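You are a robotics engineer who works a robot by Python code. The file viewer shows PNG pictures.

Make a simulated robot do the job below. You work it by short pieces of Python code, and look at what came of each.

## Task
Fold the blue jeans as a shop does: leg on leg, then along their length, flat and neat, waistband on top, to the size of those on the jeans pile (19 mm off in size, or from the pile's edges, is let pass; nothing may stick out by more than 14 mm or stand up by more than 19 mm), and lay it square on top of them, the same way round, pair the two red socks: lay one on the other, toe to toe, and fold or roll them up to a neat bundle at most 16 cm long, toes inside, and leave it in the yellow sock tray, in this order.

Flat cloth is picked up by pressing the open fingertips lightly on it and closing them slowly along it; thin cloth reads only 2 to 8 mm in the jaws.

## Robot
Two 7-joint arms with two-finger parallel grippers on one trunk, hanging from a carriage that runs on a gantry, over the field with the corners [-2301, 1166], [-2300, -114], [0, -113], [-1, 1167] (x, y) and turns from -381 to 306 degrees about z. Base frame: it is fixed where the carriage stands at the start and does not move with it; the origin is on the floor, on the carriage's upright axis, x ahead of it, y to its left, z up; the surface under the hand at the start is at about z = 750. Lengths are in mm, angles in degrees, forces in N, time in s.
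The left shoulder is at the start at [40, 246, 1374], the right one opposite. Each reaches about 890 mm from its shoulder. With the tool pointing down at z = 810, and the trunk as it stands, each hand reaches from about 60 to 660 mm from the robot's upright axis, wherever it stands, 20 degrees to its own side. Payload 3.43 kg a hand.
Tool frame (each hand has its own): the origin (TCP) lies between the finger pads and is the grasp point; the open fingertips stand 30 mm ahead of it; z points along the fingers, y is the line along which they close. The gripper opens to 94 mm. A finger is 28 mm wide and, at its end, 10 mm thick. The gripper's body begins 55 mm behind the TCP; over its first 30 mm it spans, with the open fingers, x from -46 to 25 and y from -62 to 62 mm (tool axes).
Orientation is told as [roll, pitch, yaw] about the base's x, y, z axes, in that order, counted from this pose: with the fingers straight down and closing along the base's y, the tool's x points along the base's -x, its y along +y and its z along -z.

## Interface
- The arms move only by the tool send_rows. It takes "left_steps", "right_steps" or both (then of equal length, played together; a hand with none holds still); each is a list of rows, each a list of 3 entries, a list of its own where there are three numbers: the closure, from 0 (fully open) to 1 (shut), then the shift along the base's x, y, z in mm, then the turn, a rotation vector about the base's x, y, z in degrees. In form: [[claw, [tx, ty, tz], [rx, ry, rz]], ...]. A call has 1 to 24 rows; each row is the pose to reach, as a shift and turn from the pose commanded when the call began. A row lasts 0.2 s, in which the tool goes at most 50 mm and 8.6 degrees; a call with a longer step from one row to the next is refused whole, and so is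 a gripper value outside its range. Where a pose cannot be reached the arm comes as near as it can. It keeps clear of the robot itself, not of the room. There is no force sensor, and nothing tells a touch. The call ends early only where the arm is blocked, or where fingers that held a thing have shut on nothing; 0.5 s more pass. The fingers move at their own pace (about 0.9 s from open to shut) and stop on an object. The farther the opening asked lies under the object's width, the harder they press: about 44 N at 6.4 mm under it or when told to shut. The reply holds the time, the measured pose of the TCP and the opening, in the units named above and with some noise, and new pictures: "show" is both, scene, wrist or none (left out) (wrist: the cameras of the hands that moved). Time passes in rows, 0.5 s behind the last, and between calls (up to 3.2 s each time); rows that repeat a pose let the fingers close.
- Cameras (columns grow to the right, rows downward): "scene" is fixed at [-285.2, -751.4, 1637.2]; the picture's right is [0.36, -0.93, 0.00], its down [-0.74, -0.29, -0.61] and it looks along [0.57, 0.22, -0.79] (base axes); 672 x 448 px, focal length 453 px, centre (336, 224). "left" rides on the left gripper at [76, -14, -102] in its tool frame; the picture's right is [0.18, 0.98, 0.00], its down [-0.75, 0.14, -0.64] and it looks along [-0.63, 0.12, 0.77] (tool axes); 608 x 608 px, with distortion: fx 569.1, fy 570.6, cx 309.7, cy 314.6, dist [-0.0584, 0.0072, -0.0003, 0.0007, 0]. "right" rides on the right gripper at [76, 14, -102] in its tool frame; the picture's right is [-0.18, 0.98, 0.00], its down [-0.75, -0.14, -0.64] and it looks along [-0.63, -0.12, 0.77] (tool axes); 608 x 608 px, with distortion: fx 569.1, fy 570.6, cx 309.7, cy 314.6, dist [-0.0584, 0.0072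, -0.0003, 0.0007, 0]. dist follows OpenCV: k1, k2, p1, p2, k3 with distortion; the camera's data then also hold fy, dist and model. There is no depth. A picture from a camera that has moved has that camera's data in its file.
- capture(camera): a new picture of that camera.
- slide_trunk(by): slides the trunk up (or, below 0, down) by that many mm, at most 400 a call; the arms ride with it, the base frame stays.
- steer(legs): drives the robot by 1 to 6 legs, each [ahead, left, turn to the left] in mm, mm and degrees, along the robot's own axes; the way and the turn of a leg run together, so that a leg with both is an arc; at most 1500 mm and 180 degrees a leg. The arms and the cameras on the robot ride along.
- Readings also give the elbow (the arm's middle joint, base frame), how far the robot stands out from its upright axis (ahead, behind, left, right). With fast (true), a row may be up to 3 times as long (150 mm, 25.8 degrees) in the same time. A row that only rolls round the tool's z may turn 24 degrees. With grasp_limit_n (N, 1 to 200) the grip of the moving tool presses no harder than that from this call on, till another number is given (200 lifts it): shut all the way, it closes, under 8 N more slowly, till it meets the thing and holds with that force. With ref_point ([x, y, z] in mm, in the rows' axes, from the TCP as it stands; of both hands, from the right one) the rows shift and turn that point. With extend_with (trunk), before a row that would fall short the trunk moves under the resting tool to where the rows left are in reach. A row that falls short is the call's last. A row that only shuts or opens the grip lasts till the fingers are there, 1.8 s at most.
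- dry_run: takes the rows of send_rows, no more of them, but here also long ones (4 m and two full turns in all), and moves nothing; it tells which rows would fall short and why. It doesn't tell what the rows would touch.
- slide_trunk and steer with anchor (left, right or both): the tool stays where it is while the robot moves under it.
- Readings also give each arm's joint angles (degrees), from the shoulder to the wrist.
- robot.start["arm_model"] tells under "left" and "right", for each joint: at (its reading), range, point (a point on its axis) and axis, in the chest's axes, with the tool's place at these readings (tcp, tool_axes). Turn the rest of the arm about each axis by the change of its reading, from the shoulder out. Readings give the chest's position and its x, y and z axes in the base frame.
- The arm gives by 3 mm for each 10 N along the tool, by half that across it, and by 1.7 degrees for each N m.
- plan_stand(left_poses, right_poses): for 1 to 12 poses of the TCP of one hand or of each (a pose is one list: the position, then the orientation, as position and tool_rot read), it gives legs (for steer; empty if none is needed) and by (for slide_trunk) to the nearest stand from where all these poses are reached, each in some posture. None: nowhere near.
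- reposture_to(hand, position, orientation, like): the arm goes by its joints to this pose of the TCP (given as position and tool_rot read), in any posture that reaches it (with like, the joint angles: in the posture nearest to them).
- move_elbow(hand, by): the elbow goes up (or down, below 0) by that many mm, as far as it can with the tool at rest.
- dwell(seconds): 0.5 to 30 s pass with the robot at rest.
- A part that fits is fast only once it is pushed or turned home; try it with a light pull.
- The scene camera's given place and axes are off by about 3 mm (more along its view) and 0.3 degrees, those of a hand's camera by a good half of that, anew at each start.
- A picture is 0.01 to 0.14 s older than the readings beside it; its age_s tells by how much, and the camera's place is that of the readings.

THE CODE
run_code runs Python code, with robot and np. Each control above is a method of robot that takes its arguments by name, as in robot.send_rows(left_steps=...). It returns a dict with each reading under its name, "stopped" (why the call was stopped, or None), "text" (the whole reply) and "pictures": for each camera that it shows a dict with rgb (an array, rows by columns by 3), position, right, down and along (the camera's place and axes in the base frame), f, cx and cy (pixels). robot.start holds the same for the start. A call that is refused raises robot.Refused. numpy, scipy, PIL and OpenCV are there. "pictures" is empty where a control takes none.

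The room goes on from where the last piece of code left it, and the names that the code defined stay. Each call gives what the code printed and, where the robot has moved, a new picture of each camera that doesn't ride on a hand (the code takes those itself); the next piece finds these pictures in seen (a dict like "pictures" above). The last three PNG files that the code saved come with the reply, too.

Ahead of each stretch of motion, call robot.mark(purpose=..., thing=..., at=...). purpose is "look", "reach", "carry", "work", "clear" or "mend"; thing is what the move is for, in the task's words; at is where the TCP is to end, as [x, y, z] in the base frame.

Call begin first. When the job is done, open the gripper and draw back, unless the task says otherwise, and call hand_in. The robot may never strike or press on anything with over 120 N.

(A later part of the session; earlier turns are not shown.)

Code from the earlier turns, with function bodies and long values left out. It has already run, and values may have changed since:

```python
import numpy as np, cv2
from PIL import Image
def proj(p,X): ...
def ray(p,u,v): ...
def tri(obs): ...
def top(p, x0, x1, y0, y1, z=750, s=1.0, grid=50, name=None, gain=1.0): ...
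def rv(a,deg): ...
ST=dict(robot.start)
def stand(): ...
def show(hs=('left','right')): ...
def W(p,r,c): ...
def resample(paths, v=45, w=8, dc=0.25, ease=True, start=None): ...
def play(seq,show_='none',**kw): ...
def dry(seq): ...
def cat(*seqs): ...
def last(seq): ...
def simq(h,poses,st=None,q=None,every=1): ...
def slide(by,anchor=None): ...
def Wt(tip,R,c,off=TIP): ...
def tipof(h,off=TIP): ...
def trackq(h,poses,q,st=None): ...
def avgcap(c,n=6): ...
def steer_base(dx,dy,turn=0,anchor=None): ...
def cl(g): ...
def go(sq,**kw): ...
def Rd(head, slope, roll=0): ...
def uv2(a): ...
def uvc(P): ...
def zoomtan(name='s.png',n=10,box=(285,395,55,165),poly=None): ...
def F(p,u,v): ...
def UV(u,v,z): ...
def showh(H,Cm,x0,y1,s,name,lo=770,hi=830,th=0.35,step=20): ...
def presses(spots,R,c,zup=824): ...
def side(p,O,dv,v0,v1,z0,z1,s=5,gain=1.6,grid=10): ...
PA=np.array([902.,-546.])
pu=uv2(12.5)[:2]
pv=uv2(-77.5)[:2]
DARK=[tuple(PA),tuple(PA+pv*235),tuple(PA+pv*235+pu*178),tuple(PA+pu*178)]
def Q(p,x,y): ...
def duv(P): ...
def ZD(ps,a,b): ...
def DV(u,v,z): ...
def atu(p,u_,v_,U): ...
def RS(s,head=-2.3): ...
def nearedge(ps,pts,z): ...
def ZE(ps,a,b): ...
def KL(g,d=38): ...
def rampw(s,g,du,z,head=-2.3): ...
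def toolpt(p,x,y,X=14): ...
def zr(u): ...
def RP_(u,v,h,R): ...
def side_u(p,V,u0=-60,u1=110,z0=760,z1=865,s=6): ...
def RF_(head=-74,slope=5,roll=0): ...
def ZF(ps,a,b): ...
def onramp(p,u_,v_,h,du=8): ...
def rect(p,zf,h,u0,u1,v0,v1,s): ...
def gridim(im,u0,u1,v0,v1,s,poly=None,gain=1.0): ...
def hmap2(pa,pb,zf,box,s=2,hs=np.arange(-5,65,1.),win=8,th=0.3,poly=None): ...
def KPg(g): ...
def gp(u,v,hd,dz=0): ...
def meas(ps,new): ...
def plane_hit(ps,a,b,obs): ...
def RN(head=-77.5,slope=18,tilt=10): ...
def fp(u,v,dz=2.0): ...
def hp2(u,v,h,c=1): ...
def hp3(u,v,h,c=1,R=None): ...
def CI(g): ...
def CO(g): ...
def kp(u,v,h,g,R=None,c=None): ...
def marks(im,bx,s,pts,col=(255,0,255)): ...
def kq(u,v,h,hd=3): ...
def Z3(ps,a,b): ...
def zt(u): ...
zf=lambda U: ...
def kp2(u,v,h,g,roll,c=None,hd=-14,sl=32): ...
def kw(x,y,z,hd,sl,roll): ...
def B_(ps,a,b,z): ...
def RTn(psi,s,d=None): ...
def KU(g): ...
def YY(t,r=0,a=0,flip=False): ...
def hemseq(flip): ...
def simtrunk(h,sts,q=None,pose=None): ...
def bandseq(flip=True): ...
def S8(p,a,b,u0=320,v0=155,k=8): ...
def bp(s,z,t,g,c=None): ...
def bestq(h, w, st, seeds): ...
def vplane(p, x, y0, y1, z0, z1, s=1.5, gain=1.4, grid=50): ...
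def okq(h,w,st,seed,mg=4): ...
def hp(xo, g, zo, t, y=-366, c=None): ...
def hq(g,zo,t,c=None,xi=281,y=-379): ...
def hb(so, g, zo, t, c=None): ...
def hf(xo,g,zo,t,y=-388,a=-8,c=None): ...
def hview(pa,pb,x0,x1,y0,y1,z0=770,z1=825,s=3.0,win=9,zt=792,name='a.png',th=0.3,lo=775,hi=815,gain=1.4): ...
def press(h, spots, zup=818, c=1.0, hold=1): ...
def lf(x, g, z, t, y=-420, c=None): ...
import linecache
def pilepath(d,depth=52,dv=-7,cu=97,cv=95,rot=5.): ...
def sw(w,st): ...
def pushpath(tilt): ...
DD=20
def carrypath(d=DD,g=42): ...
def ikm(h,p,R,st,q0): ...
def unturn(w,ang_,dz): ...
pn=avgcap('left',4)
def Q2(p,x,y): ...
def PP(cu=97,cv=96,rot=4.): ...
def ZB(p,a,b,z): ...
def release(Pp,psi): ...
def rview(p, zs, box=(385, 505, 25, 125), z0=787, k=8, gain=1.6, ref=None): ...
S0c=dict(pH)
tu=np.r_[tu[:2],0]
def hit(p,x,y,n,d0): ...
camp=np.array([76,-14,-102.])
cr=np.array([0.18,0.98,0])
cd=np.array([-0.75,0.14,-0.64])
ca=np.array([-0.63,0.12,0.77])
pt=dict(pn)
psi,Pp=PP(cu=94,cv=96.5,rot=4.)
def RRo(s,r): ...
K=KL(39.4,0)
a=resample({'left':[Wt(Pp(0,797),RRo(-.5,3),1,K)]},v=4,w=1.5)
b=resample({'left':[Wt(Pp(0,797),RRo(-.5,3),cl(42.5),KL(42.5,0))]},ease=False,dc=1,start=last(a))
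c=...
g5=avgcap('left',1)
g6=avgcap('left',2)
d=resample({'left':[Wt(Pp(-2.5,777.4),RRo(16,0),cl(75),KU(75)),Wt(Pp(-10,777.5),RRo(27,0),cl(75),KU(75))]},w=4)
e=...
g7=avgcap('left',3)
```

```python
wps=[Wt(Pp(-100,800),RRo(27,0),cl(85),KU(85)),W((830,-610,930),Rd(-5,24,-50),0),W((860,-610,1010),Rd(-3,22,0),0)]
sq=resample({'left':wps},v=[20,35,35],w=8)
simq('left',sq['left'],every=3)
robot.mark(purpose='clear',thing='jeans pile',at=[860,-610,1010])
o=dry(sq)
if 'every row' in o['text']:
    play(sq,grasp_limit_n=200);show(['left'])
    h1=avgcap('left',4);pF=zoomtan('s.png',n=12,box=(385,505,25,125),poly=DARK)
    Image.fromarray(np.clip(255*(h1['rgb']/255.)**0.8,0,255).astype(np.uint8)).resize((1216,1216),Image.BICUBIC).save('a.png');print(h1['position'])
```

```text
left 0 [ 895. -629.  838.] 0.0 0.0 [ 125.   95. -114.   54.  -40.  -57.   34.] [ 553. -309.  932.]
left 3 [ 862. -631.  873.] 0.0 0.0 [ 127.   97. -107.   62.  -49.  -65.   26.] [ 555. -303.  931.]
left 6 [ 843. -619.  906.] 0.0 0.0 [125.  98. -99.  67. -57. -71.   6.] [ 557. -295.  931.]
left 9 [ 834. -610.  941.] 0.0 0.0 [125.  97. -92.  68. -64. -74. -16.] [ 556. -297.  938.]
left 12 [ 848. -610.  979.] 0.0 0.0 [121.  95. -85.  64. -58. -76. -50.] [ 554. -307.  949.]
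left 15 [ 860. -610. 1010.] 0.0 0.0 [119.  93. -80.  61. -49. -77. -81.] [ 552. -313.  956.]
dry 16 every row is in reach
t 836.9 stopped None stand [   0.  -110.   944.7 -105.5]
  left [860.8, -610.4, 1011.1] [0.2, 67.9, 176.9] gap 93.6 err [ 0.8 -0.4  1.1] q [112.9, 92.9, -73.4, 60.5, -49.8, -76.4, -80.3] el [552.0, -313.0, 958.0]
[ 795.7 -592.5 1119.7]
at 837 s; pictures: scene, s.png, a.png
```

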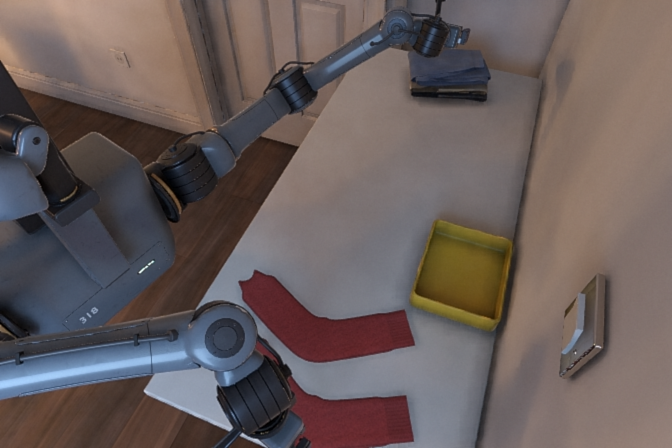

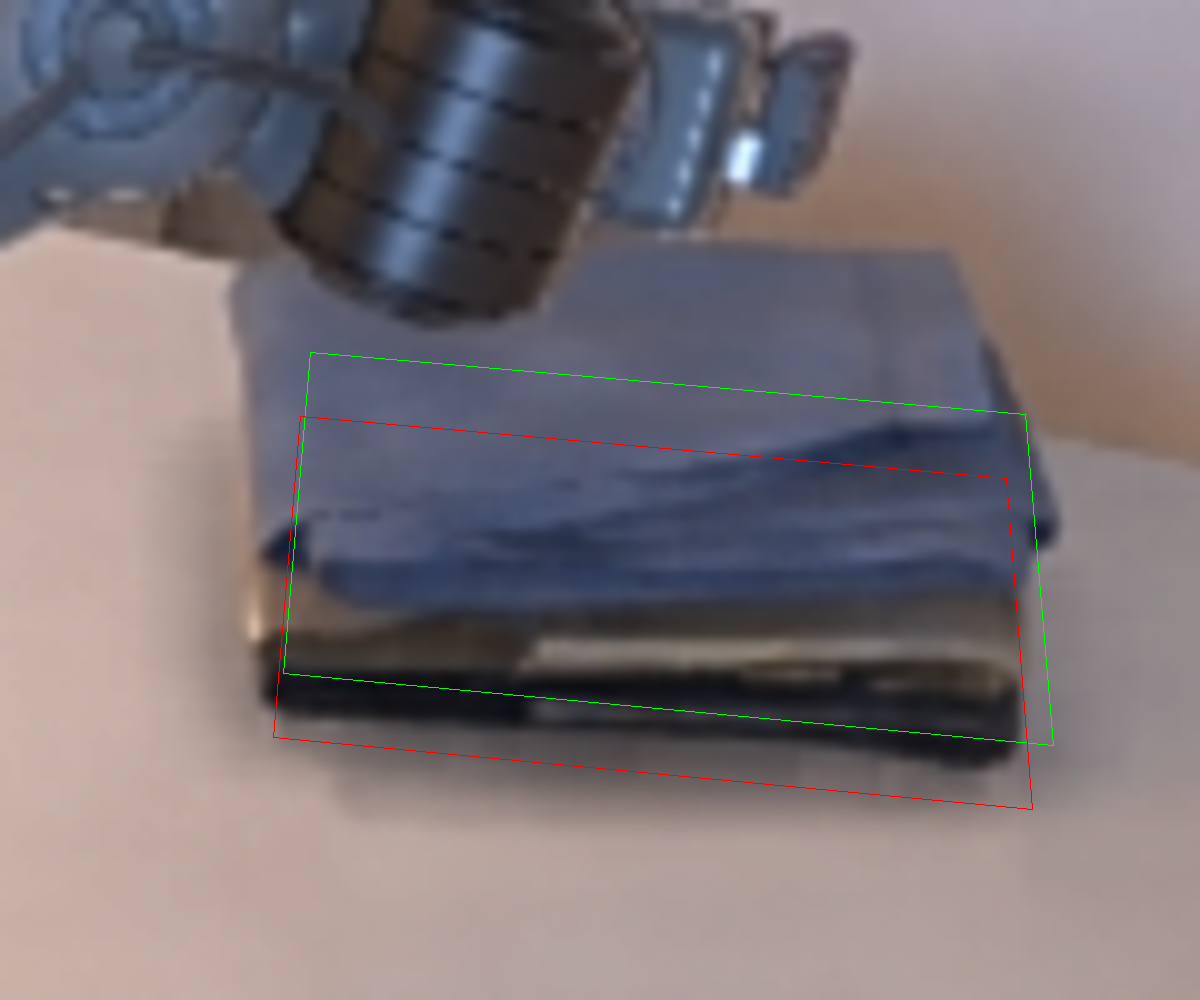

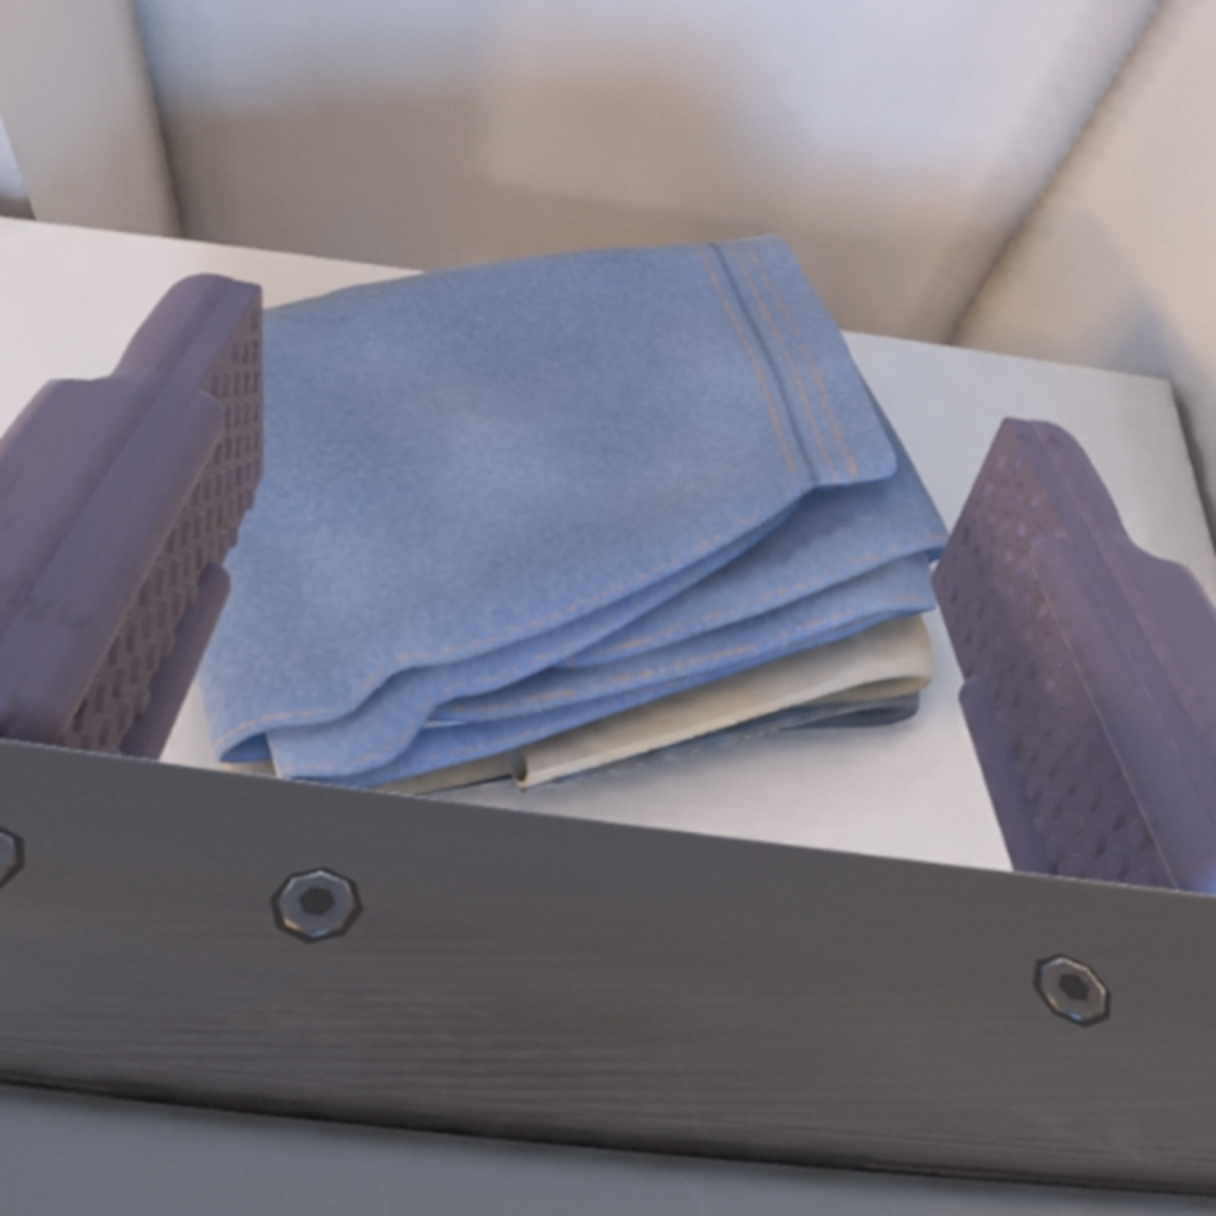

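```python
def H2(p,x,y): return (p,x/2-.25,y/2-.25)
def ZS(p,a,b): return (p,385+a/10-.5,25+b/10-.5)
for nm,a,b in (('band near',(652,490),(895,470)),('knee low',(720,690),(933,607)),('knee up',(698,625),(945,545)),('tan B',(724,815),(930,680)),('tan loop',(300,800),(522,785)),('dark B',(683,905),(917,705))):
    X,e=tri([Q2(g7,*a),H2(h1,*b)]);print(nm,duv(X),np.round(e,1))
for nm,a,b in (('band far',(950,255),(778,236)),('waist near',(262,555),(218,760)),('band near',(995,420),(895,470)),('knee up',(1057,530),(945,545))):
    X,e=tri([ZS(pF,*a),H2(h1,*b)]);print('sc',nm,duv(X),np.round(e,1))
a=rview(S0c,787,box=(395,505,40,115),k=11);b=rview(pF,787,box=(395,505,40,115),k=11)
for im in (a,b):
    for x in range(0,im.shape[1],110): cv2.line(im,(x,0),(x,im.shape[0]),(255,255,0),1)
    for y in range(0,im.shape[0],110): cv2.line(im,(0,y),(im.shape[1],y),(255,255,0),1)
Image.fromarray(np.vstack([a,b])).save('s.png')
def ptop(p,z,s=4,gain=1.2):
    us=np.arange(220,-30,-1/s);vs=np.arange(-50,260,1/s);V,U=np.meshgrid(vs,us)
    X=np.concatenate([PA+U[...,None]*pu+V[...,None]*pv,np.full(U.shape+(1,),z)],-1);uv=proj(p,X).astype(np.float32)
    im=np.clip(cv2.remap(p['rgb'],uv[...,0],uv[...,1],cv2.INTER_CUBIC)*float(gain),0,255).astype(np.uint8);o=im.copy()
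    for u in range(-20,220,20): cv2.line(o,(0,int((220-u)*s)),(im.shape[1],int((220-u)*s)),(255,255,0),1)
    for v in range(-40,260,20): cv2.line(o,(int((v+50)*s),0),(int((v+50)*s),im.shape[0]),(255,255,0),1)
    im=cv2.addWeighted(im,.8,o,.2,0)
    for u in range(-20,220,20): cv2.putText(im,str(u),(2,int((220-u)*s)-2),0,.45,(0,255,0),1)
    for v in range(-40,260,20): cv2.putText(im,str(v),(int((v+50)*s)+2,12),0,.45,(0,255,0),1)
    return im
Image.fromarray(ptop(h1,825)).save('t.png')
```

```text
band near [ 68.2 200.5 841.3] [1.6 1.6]
knee low [ 33.2 216.9 809.5] [1. 1.]
knee up [ 51.7 223.8 818.2] [1.3 1.3]
tan B [ 16.7 221.2 785.4] [1. 1.]
tan loop [ -3.9  72.6 793.5] [0.7 0.7]
dark B [ 16.9 228.3 759.4] [0.2 0.2]
sc band far [185.1 199.  825. ] [0.4 0.4]
sc waist near [  8.8 -11.9 810.2] [0.4 0.4]
sc band near [ 68.7 203.6 839.2] [0.8 0.8]
sc knee up [ 53.5 228.2 813.5] [0.7 0.7]
at 837 s; pictures: s.png, t.png
```

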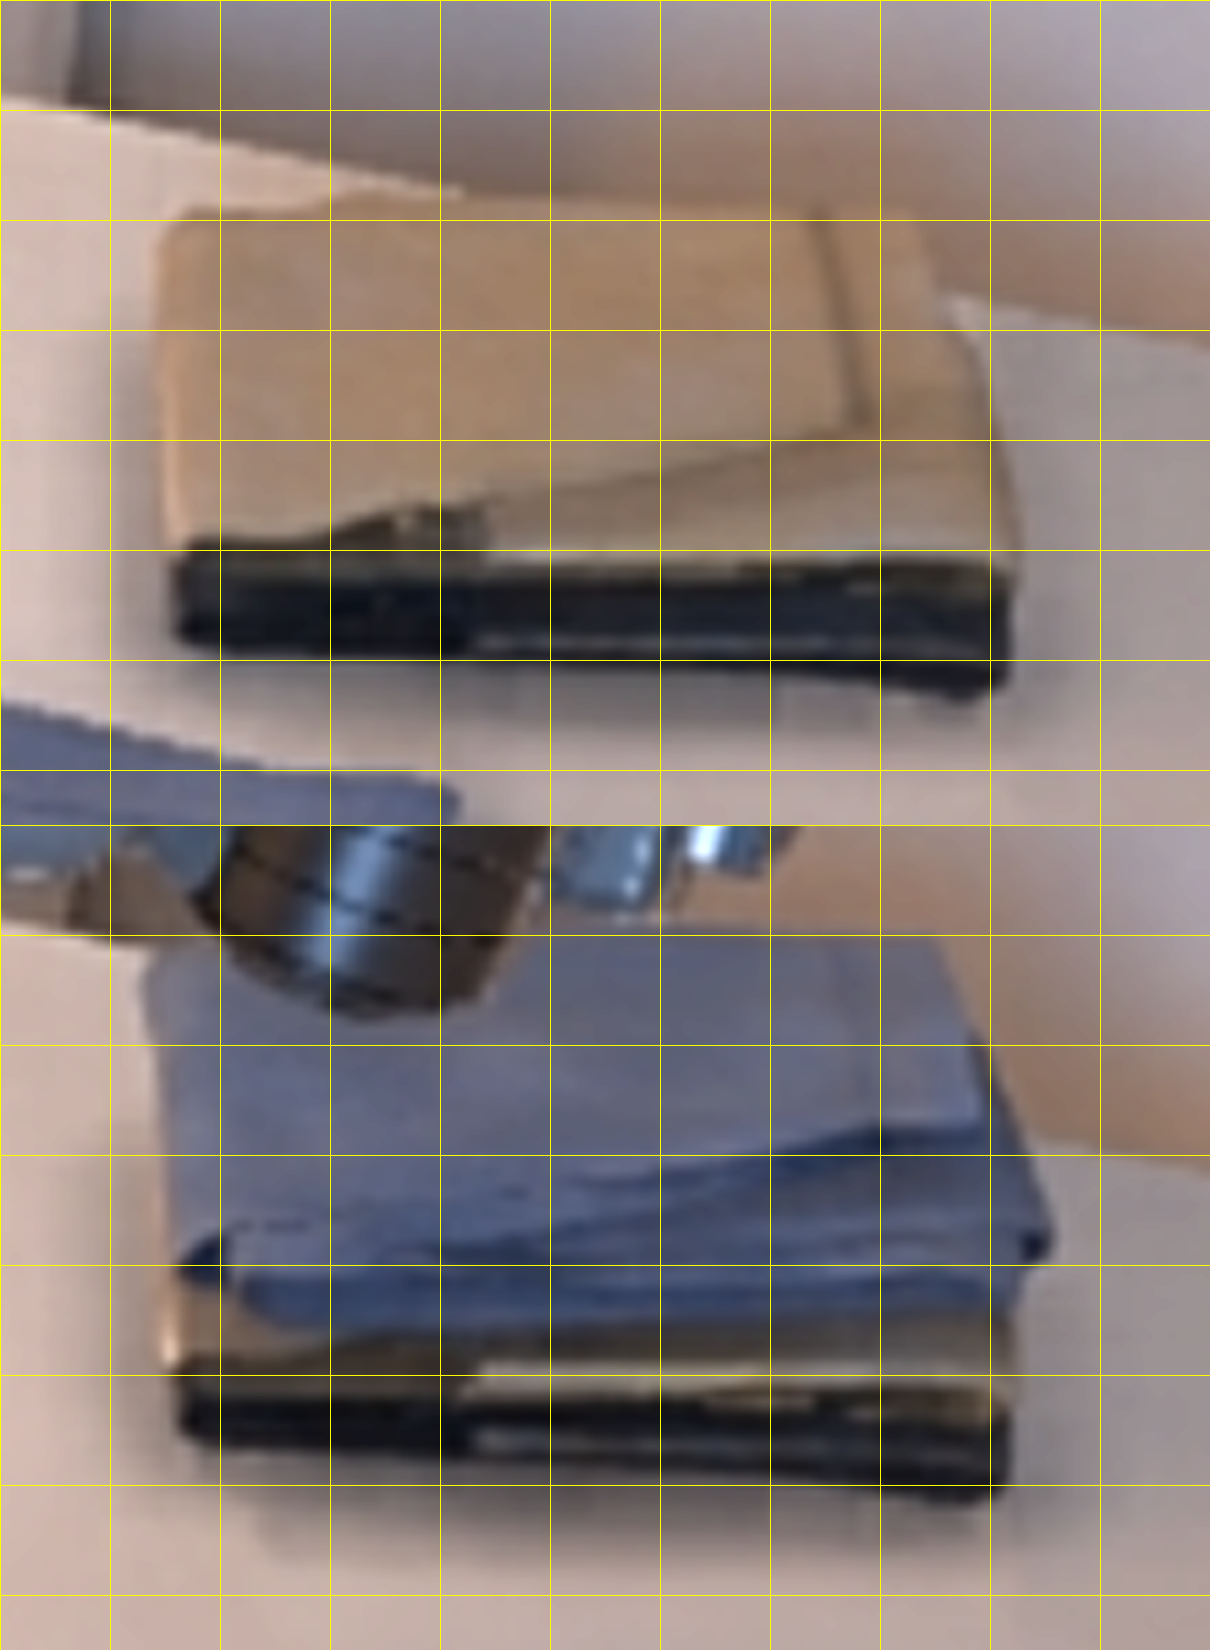

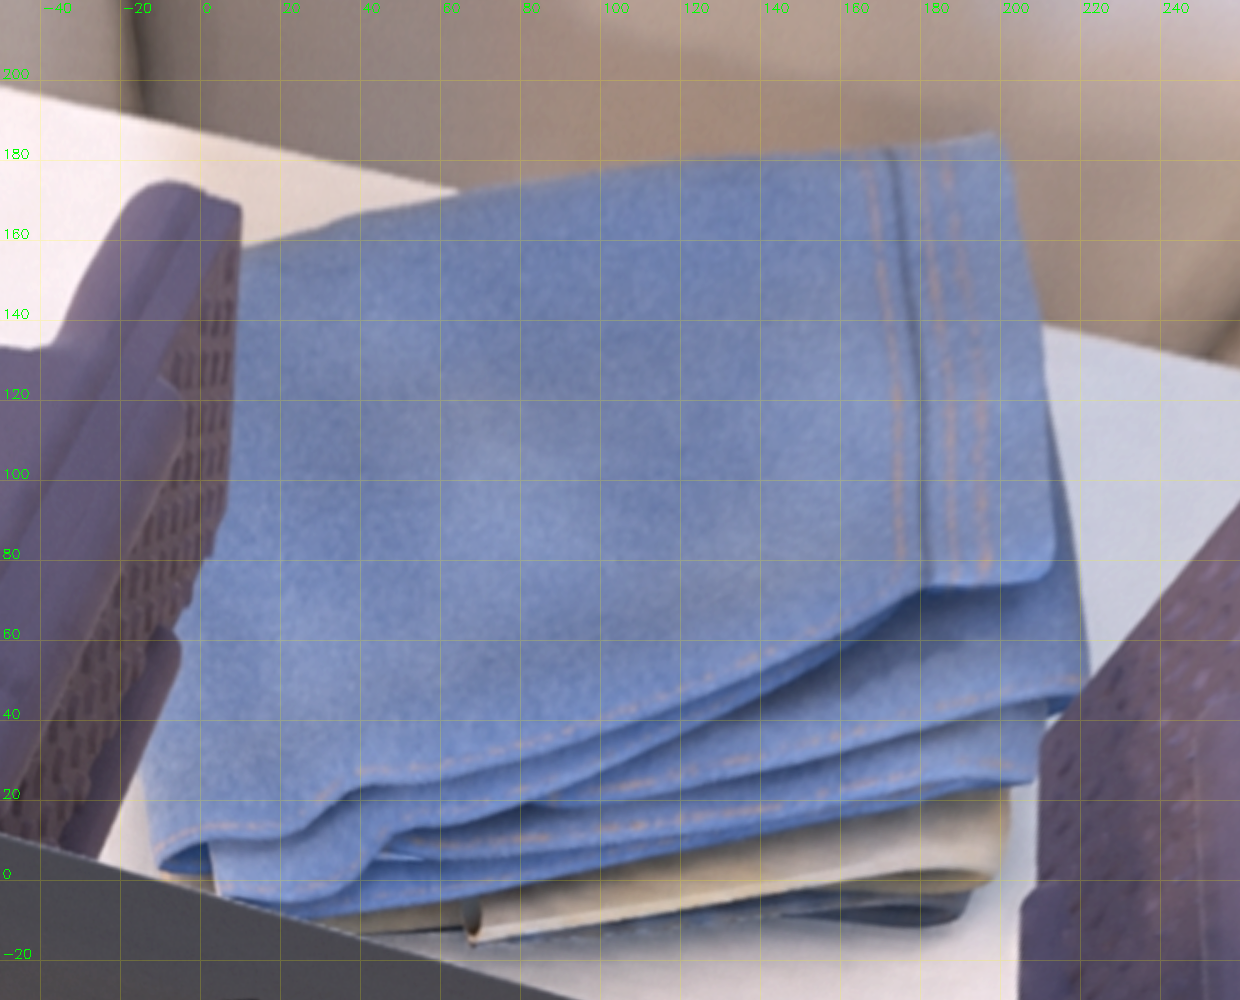

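```python
def redmask(im):
    f=im.astype(float);return ((f[...,0]-f[...,1])/(f[...,0]+f[...,1]+1)>0.24)&(f[...,0]>50)&((f[...,0]-f[...,2])/(f[...,0]+f[...,2]+1)>0.18)&(np.abs(f[...,1]-f[...,2])<25)
BX=(-200,450,-930,-290);s=2
t0=top(S0c,*BX,z=754,s=s,grid=0)
m=redmask(cv2.GaussianBlur(t0,(0,0),2)).astype(np.uint8)
cs,_=cv2.findContours(m,cv2.RETR_EXTERNAL,cv2.CHAIN_APPROX_NONE);cs=sorted(cs,key=cv2.contourArea)[::-1][:2]
OUT=[np.c_[BX[0]+c[:,0,0]/s,BX[3]-c[:,0,1]/s] for c in cs];OUT.sort(key=lambda o:-o[:,0].mean())
im=top(S0c,*BX,z=754,s=s,gain=1.2)
for c in cs: cv2.polylines(im,[c],True,(0,255,255),1)
Image.fromarray(im).save('t.png')
for o in OUT:
    a=cv2.approxPolyDP(o.astype(np.float32).reshape(-1,1,2),2.0,True)[:,0];print(a.round().tolist(),cv2.contourArea(o.astype(np.float32)))
pr=avgcap('right',4);Image.fromarray(pr['rgb']).resize((1216,1216),Image.BICUBIC).save('a.png')
```

```text
[[113.0, -364.0], [96.0, -382.0], [76.0, -396.0], [14.0, -527.0], [4.0, -558.0], [3.0, -578.0], [8.0, -602.0], [18.0, -622.0], [79.0, -721.0], [114.0, -768.0], [176.0, -731.0], [179.0, -726.0], [114.0, -618.0], [102.0, -590.0], [102.0, -577.0], [97.0, -564.0], [98.0, -546.0], [152.0, -430.0], [150.0, -411.0], [153.0, -384.0], [129.0, -384.0], [120.0, -376.0]] 34289.625
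[[-22.0, -412.0], [-44.0, -430.0], [-60.0, -436.0], [-138.0, -567.0], [-156.0, -614.0], [-104.0, -744.0], [-82.0, -779.0], [-64.0, -814.0], [6.0, -780.0], [-49.0, -662.0], [-56.0, -638.0], [-56.0, -620.0], [-58.0, -605.0], [-54.0, -588.0], [10.0, -480.0], [10.0, -460.0], [15.0, -436.0], [-8.0, -434.0], [-17.0, -424.0]] 34107.375
at 837 s; pictures: t.png, a.png
```

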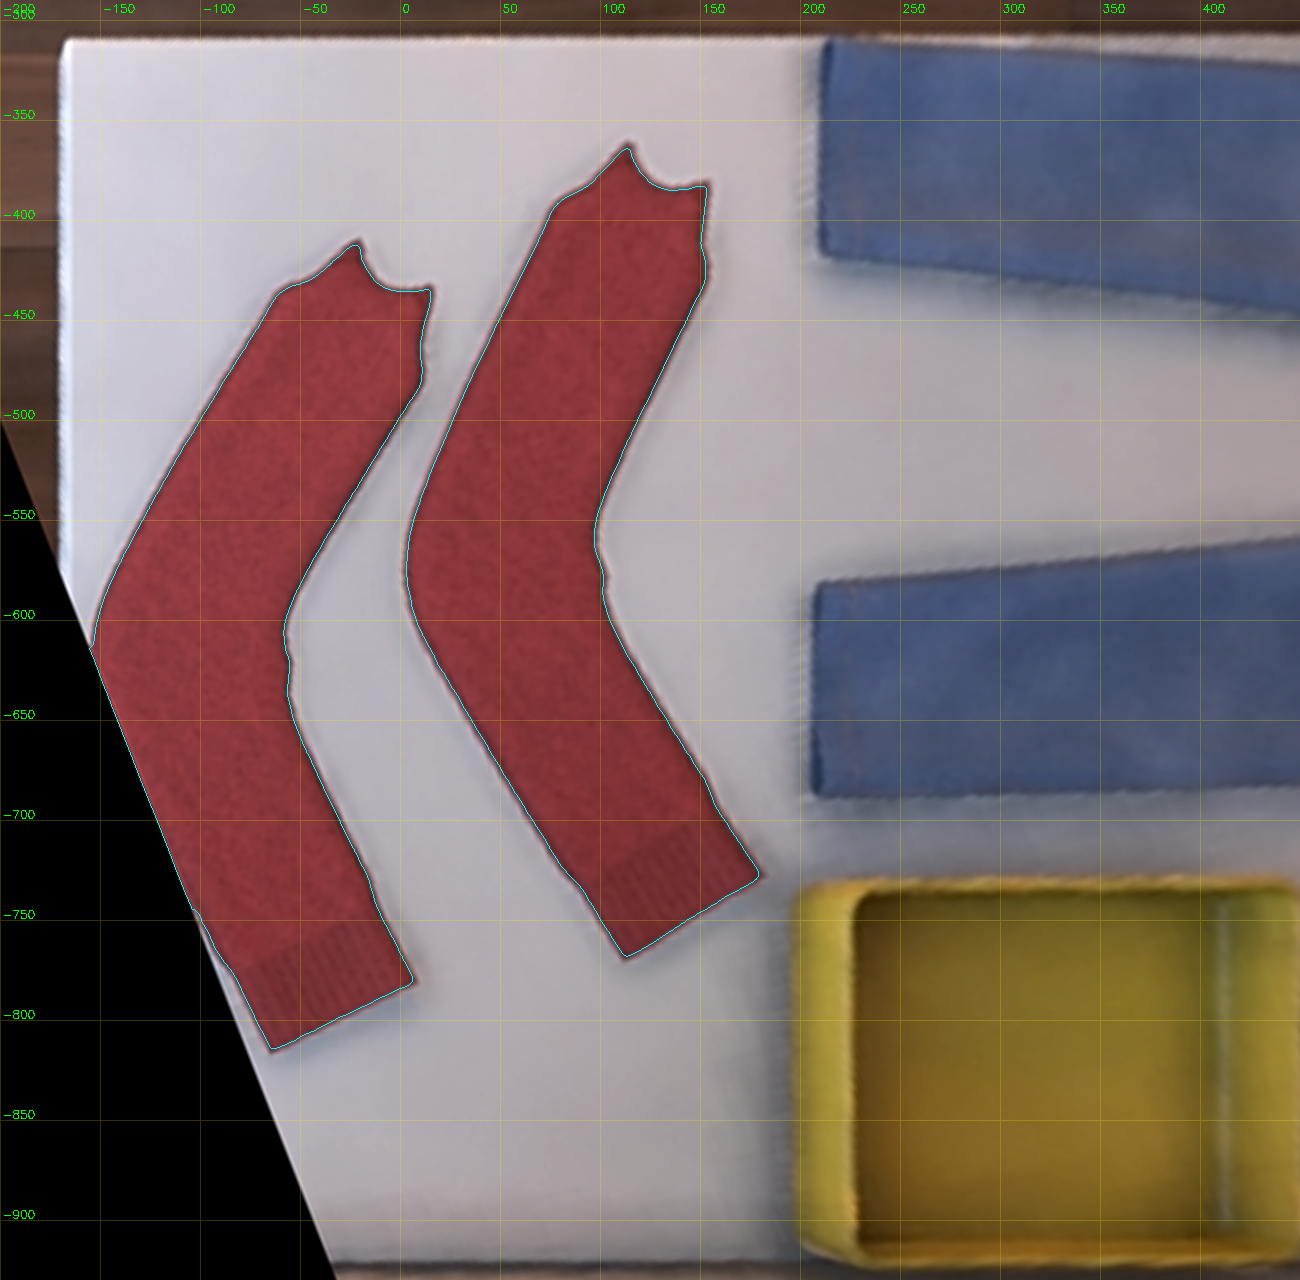

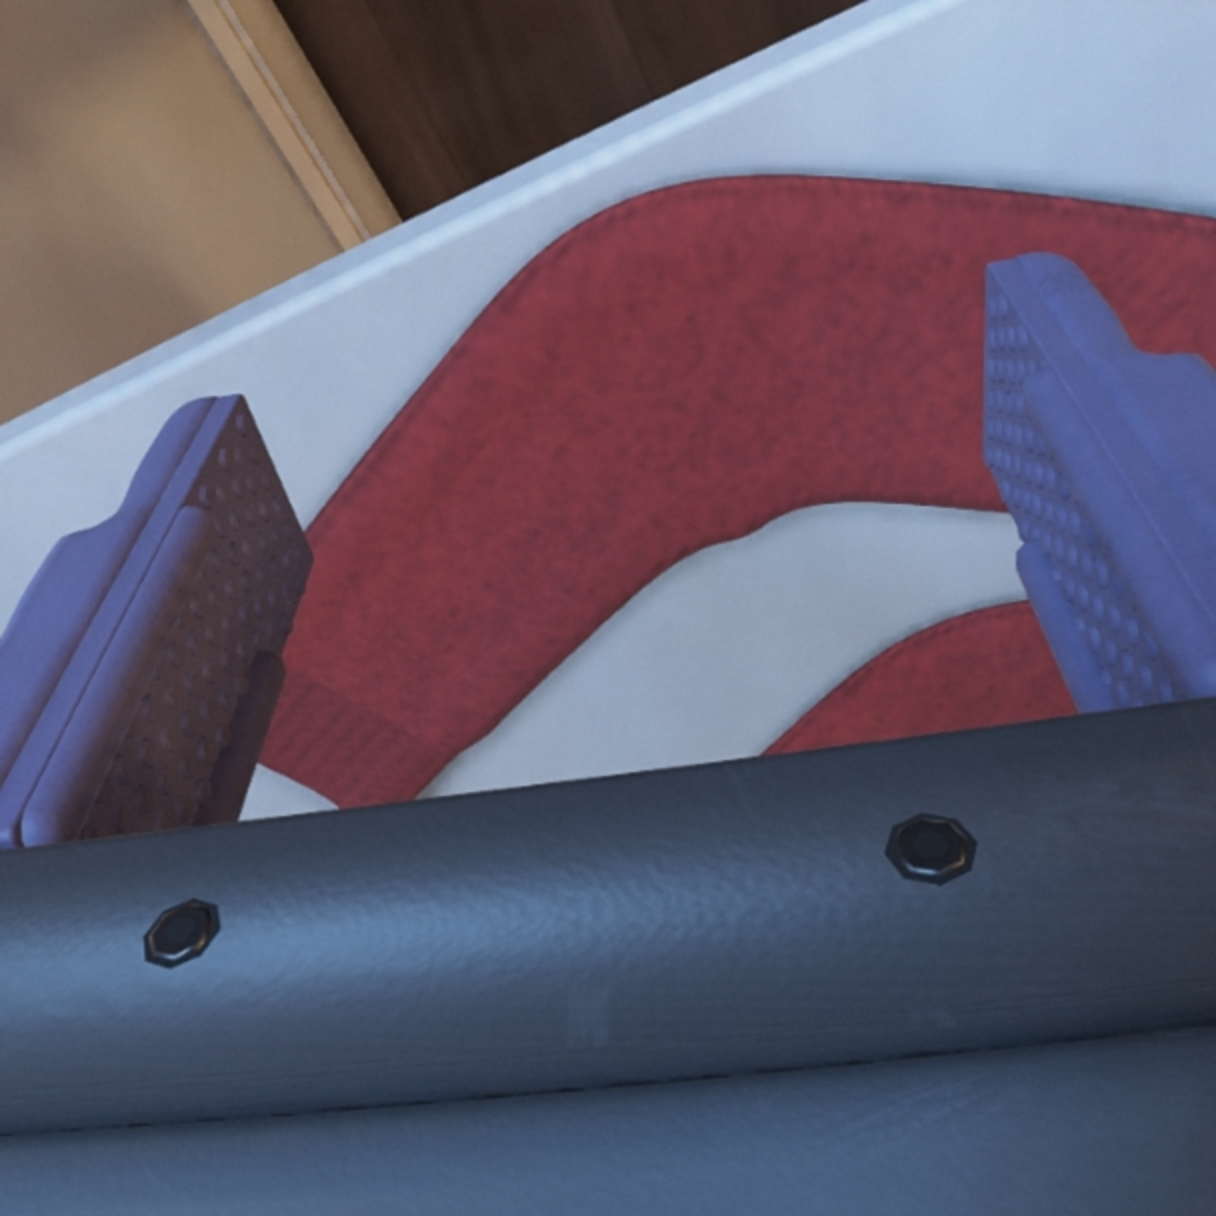

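```python
from scipy.spatial import cKDTree
def icp(src,dst,a0,t0,it=60,th=8):
    a,t=a0,np.array(t0,float);T=cKDTree(dst)
    for i in range(it):
        R=rv([0,0,1],a)[:2,:2];P=src@R.T+t;d,j=T.query(P);k=d<max(th,np.percentile(d,70))
        A=src[k]-src[k].mean(0);B=dst[j[k]]-dst[j[k]].mean(0)
        a=np.degrees(np.arctan2((A[:,0]*B[:,1]-A[:,1]*B[:,0]).sum(),(A*B).sum()));t=dst[j[k]].mean(0)-rv([0,0,1],a)[:2,:2]@src[k].mean(0)
    return a,t,np.sqrt((d[k]**2).mean())
o1,o2=OUT;R6=rv([0,0,1],6)[:2,:2]
a21,t21,e=icp(o2,o1,6,o1.mean(0)-R6@o2.mean(0),th=3);print(a21,t21,e)
O1=np.array([37.7,-574.2]);HF1,HL1=64.9,-58.3
R21=rv([0,0,1],a21)[:2,:2];O2=R21.T@(O1-t21);HF2,HL2=HF1-a21,HL1-a21;print(O2,HF2,HL2)
def SP(O,h,s,l=0,z=751): return np.r_[O+uv2(h)[:2]*s+uv2(h-90)[:2]*l,z]
print(YY(0,0,0).round(2))
for nm,O,h,s in (('toe2',O2,HF2,185),('toe1',O1,HF1,185),('cuff2',O2,HL2,175),('cuff1',O1,HL1,175)): print(nm,SP(O,h,s).round())
def bestq(h,w,st,seeds):
    r=[ikm(h,w[0],w[1],st,s) for s in seeds];return min(r,key=lambda o:o[1]*3-o[2])
for st in [(0,-110,z,th) for th in (-60,-67,-74,-81) for z in (1150,1220)]:
    row=[]
    for hnd,O,h,s in (('left',O2,HF2,200),('left',O1,HF1,190),('right',O2,HL2,190),('right',O1,HL1,180)):
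        w=Wt(SP(O,h,s),YY(0,0,h,False),0)
        q,e,m=bestq(hnd,w,st,[[90,10,-110,80,-70,0,q7] for q7 in (-90,60)]);row.append((round(float(e),1),round(m),int(q[1]),int(q[6])))
    print(st[2:],row)
```

```text
5.864511589454247 [93.06755465 47.98075766] 0.623849611434733
[-118.64997247 -613.2671892 ] 59.03548841054576 -64.16451158945425
[[-0.  1.  0.]
 [ 1.  0.  0.]
 [ 0.  0. -1.]]
toe2 [ -23. -455.  751.]
toe1 [ 116. -407.  751.]
cuff2 [ -42. -771.  751.]
cuff1 [ 130. -723.  751.]
(1150, -60) [(0.0, 0, -22, -130), (0.0, 21, -1, -126), (0.0, 21, 41, -143), (0.0, 22, 19, -132)]
(1220, -60) [(0.0, 9, -13, 77), (0.0, 21, -2, -132), (0.0, 25, 38, -145), (0.0, 25, 17, -136)]
(1150, -67) [(0.0, 6, -16, -124), (0.0, 25, 3, -120), (0.0, 21, 28, -145), (0.0, 21, 6, -137)]
(1220, -67) [(0.0, 8, -9, 79), (0.0, 25, 3, -127), (0.0, 23, 25, -148), (0.0, 23, 2, -143)]
(1150, -74) [(0.0, 12, -10, -118), (0.0, 24, 10, -115), (0.0, 20, 14, -149), (0.0, 14, -8, -145)]
(1220, -74) [(0.0, 12, -10, -125), (0.0, 24, 10, -122), (0.0, 19, 10, -152), (0.0, 15, -7, 139)]
(1150, -81) [(0.0, 18, -4, -112), (0.0, 19, 17, -111), (0.0, 21, -1, 135), (0.0, 6, -16, 131)]
(1220, -81) [(0.0, 18, -4, -119), (0.0, 24, 17, -118), (0.0, 22, -1, 120), (0.1, 4, -19, 100)]
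at 837 s; pictures: none, as the robot has not moved
```

```python
sa=stand();sb=(0,-110,1200,sa[3]);sc_=(0,-110,1200,-71)
rl=simtrunk('left',[sa,sb]);print(rl,simtrunk('right',[sa,sb,sc_]))
wl=W((330,-450,930),YY(0,0,68,True),cl(75))
sqL=resample({'left':[wl]},v=45,w=8)
q=simq('left',sqL['left'],st=sb,q=rl[2],every=3);rl2=simtrunk('left',[sb,sc_],q,wl);print(rl2)
simq('left',resample({'left':[Wt(SP(O2,HF2,205,0,800),YY(0,0,HF2,True),0),Wt(SP(O2,HF2,205,0,751),YY(0,0,HF2,True),0)]},start={'left':wl})['left'],st=sc_,q=rl2[2],every=3);
```

```text
(np.float64(0.0), 30, array([  99.,   96., -109.,   64.,  -45.,  -58.,  -39.]), array([ 556., -300., 1189.])) (np.float64(0.0), 2, array([ 128.,   50., -145.,  120.,  -59.,    9.,   94.]), array([-392., -495., 1322.]))
left 0 [ 840. -604. 1007.] 0.0 0.0 [ 101.   98. -108.   69.  -51.  -59.  -36.] [ 558. -288. 1187.]
left 3 [ 717. -567.  988.] 0.0 0.0 [ 66. 103. -75.  92. -82. -45.  -3.] [ 561. -268. 1225.]
left 6 [ 595. -530.  970.] 0.0 0.0 [ 35. 111. -51. 114. -82. -23.  15.] [ 551. -263. 1290.]
left 9 [ 473. -493.  952.] 0.0 0.0 [ 37. 111. -48. 130. -82.  -9.  25.] [ 551. -261. 1292.]
left 12 [ 350. -456.  933.] 1.3 0.3 [ 48. 103. -54. 142. -82.  -0.  36.] [ 557. -279. 1249.]
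left 13 [ 330. -450.  930.] 5.4 1.4 [ 52. 101. -57. 142. -82.   2.  37.] [ 557. -287. 1237.]
(np.float64(0.1), 2, array([-59., 145.,  49., 118., -59.,  12.,  36.]), array([ 496., -257., 1332.]))
left 0 [ 310. -449.  924.] 0.2 0.1 [-64. 145.  55. 119. -63.  10.  38.] [ 498. -267. 1312.]
left 1 [ 270. -447.  913.] 13.8 4.5 [-64. 145.  55. 123. -58.   7.  41.] [ 498. -267. 1312.]
left 2 [ 229. -444.  902.] 29.8 9.0 [-64. 145.  54. 127. -53.   4.  43.] [ 498. -267. 1312.]
left 3 [ 189. -442.  890.] 48.5 13.5 [-64. 145.  53. 129. -47.   2.  45.] [ 498. -267. 1311.]
left 4 [ 149. -440.  879.] 70.1 17.8 [-64. 145.  52. 132. -42.   0.  45.] [ 498. -267. 1311.]
left 5 [ 109. -438.  868.] 94.7 21.8 [-64. 145.  51. 134. -37.  -1.  45.] [ 499. -267. 1310.]
left 6 [  69. -435.  856.] 121.9 25.5 [-64. 145.  51. 136. -33.  -3.  44.] [ 499. -267. 1310.]
left 7 [  28. -433.  845.] 151.6 28.7 [-64. 145.  50. 137. -30.  -4.  44.] [ 499. -267. 1310.]
left 8 [ -12. -431.  834.] 183.1 31.5 [-64. 145.  50. 138. -27.  -4.  43.] [ 499. -267. 1310.]
left 9 [ -25. -430.  802.] 209.6 32.1 [-64. 145.  46. 139. -24.  -6.  41.] [ 500. -266. 1308.]
left 10 [ -25. -430.  781.] 222.0 32.0 [-64. 145.  44. 139. -22.  -7.  39.] [ 501. -266. 1307.]
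at 837 s; pictures: none, as the robot has not moved
```

```python
for P,sl in (((640,-620,960),45),((560,-640,960),50),((700,-600,970),40)):
    wl=W(P,Rd(-20,sl,0),cl(75))
    sqL=resample({'left':[wl]},v=45,w=8)
    w_,m_,e_,qs=trackq('left',sqL['left'],rl[2],sb);rl2=simtrunk('left',[sb,sc_],qs[-1],wl);print(P,round(w_,1),round(m_),qs[-1].round(),rl2)
    nx=resample({'left':[W((300,-500,900),YY(0,0,66,True),cl(70)),Wt(SP(O2,HF2,205,0,800),YY(0,0,HF2,True),0),Wt(SP(O2,HF2,205,0,751),YY(0,0,HF2,True),0)]},start={'left':wl})
    w_,m_,e_,qs=trackq('left',nx['left'],rl2[2],sc_);print('   ',round(w_,1),round(m_),qs[8].round(),qs[-1].round())
```

```text
(640, -620, 960) 0.0 2 [ 106.   99. -109.   97.  -82.  -48.   -9.] (np.float64(0.0), 3, array([  96.,   37., -108.,   66.,  -70.,  -34.,  -12.]), array([ 511., -280., 1220.]))
    0.0 2 [  94.   32. -102.  105.  -80.    1.   29.] [  79.  -14. -108.   89.  -74.  -11.   53.]
(560, -640, 960) 0.4 2 [-14. 101.  -0. 103. -82. -32.  13.] (np.float64(62.9), 2, array([-64., 145.,  44.,  87., -57., -16.,   6.]), array([ 501., -266., 1307.]))
    317.8 2 [-64. 145.  51. 121. -47.   5.  37.] [-64. 145.  44. 139. -22.  -7.  39.]
(700, -600, 970) 0.0 14 [ 106.  107. -106.   96.  -70.  -52.  -25.] (np.float64(0.0), 14, array([  95.,   44., -108.,   67.,  -63.,  -39.,  -20.]), array([ 534., -249., 1216.]))
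    0.0 2 [  97.   35. -104.  102.  -81.   -1.   24.] [  79.  -14. -108.   89.  -74.  -10.   53.]
at 837 s; pictures: none, as the robot has not moved
```

```python
robot.mark(purpose='reach',thing='red socks',at=[700,-600,970])
slide(1200-stand()[2],'both');show()
wl=W((700,-600,970),Rd(-20,40,0),cl(80))
go(resample({'left':[wl]},v=45,w=8));show(['left'])
assert ST['left_joint angles'][0]>60
steer_base(0,0,-71-stand()[3],anchor='both');show()
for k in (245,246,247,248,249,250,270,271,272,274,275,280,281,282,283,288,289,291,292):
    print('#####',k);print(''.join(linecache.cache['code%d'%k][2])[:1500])
```

```text
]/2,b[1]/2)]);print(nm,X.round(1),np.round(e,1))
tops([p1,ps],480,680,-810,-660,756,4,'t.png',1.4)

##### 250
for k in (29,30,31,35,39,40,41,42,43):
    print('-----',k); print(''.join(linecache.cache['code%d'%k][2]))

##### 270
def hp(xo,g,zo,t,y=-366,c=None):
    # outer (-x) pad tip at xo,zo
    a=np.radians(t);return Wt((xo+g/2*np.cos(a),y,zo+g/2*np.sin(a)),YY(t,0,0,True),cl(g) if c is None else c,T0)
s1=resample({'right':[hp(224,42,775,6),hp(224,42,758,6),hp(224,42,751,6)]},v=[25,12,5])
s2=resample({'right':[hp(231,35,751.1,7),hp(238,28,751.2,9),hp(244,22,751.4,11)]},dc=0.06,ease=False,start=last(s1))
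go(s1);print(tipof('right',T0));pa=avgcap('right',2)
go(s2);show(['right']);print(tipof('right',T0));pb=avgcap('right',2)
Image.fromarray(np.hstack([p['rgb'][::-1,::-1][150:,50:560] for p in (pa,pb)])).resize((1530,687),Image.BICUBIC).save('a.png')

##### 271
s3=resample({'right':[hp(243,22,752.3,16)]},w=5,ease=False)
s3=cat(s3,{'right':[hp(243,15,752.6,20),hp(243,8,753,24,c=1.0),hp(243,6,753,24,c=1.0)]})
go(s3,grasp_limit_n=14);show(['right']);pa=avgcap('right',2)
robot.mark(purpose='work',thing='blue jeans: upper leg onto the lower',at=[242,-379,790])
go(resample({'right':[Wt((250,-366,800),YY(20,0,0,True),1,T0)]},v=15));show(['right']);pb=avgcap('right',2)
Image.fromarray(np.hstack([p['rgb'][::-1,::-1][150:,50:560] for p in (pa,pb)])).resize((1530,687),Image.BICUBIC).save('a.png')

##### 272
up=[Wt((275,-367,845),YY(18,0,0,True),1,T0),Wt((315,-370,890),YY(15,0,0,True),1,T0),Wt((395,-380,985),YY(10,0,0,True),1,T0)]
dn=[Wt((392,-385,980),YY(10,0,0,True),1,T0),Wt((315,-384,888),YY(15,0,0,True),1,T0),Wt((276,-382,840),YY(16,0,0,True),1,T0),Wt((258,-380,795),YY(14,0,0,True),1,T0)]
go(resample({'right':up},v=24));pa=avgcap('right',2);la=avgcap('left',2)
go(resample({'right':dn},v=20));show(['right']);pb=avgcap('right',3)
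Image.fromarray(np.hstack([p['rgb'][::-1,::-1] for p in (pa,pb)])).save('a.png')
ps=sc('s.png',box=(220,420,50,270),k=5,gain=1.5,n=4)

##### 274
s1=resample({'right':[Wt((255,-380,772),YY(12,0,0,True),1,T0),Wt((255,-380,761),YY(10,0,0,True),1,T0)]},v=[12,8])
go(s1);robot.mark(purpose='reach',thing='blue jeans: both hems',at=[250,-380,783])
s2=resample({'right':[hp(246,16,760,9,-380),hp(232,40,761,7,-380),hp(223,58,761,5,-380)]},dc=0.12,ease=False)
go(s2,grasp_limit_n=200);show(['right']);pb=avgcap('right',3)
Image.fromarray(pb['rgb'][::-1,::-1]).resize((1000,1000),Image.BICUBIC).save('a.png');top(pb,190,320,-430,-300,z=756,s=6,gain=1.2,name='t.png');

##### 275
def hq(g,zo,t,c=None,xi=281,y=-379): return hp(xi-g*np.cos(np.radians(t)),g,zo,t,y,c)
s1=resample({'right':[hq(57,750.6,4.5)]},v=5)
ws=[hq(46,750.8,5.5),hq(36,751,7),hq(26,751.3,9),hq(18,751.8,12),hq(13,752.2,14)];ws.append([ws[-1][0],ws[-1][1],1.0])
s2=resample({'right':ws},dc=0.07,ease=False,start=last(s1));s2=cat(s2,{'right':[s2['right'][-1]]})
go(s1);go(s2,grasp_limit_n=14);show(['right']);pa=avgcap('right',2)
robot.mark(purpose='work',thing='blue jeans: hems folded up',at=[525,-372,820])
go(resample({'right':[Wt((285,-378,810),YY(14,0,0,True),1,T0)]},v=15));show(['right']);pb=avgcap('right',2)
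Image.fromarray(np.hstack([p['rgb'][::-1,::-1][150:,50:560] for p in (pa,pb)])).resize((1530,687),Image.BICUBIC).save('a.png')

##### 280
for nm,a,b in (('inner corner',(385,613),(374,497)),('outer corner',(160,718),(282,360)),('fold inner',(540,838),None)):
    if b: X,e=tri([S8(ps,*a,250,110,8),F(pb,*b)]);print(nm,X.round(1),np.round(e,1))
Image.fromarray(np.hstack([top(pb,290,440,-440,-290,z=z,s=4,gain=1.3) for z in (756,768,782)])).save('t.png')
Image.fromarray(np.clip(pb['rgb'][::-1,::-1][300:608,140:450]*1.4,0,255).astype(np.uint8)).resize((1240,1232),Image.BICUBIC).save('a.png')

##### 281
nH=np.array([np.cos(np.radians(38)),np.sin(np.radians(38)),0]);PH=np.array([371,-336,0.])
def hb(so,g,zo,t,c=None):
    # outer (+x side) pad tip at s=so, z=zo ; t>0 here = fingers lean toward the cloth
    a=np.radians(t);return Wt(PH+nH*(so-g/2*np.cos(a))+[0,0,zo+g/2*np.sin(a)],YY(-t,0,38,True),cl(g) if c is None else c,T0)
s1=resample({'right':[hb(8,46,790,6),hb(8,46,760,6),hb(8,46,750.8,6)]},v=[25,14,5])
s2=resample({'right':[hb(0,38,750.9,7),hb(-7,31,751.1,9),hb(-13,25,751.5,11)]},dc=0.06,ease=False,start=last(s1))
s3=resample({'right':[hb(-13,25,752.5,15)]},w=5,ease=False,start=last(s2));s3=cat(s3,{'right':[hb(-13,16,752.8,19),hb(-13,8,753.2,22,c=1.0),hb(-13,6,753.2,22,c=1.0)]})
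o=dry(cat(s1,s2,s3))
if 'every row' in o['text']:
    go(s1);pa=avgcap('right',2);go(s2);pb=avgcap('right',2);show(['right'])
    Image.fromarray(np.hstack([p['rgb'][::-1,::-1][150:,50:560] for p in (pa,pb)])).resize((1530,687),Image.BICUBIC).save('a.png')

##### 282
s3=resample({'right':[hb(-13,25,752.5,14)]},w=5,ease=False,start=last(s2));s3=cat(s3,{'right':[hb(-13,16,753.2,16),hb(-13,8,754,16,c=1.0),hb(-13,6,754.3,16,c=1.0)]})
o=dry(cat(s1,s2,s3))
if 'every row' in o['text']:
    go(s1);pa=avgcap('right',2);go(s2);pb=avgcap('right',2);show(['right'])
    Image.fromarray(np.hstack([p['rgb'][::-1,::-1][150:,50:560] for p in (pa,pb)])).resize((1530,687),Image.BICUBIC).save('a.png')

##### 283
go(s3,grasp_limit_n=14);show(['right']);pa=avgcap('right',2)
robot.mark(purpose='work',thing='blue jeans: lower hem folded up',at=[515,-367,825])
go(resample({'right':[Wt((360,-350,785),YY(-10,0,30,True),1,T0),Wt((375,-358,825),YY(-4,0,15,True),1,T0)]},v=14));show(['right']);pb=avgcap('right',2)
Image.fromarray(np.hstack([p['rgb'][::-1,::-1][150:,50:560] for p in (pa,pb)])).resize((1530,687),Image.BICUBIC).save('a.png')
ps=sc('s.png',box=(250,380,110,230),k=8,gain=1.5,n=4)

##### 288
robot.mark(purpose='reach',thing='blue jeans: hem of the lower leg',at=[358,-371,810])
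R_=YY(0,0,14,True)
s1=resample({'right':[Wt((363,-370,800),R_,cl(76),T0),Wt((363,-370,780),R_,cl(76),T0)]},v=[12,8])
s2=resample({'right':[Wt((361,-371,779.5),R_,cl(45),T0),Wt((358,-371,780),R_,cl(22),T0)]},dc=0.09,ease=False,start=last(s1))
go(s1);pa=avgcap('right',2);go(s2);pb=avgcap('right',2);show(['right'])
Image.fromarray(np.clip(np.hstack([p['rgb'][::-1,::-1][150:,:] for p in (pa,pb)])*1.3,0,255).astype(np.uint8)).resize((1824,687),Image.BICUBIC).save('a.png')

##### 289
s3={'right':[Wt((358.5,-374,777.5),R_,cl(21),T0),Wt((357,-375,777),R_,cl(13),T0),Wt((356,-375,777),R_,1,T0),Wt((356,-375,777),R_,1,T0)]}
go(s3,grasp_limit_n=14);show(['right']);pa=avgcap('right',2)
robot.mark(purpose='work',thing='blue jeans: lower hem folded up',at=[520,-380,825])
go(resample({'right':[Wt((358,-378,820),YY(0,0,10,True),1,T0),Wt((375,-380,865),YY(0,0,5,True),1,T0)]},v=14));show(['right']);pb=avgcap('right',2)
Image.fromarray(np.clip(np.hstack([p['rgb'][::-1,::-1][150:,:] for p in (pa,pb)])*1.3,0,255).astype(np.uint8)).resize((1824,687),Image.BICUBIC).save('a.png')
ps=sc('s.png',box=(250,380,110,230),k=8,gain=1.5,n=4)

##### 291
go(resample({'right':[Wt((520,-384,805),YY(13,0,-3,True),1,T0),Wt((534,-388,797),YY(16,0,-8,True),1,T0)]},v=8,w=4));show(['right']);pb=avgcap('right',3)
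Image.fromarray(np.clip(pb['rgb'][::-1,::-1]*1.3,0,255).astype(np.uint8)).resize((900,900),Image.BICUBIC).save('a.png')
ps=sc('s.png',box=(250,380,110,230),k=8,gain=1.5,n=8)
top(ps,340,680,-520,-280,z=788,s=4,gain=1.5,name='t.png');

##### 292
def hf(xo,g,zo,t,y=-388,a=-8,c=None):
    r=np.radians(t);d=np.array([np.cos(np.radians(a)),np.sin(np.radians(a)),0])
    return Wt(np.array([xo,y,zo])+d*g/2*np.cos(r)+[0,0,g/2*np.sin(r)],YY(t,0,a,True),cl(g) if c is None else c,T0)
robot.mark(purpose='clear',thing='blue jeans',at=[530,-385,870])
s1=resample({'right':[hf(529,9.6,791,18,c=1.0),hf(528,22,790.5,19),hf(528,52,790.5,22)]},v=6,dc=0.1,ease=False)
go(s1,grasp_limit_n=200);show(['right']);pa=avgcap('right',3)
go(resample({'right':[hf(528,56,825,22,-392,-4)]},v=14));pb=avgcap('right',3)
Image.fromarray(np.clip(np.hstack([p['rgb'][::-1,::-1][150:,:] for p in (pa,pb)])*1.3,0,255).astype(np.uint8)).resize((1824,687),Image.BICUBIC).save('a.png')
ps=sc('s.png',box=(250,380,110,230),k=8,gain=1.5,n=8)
at 848 s; pictures: scene
```

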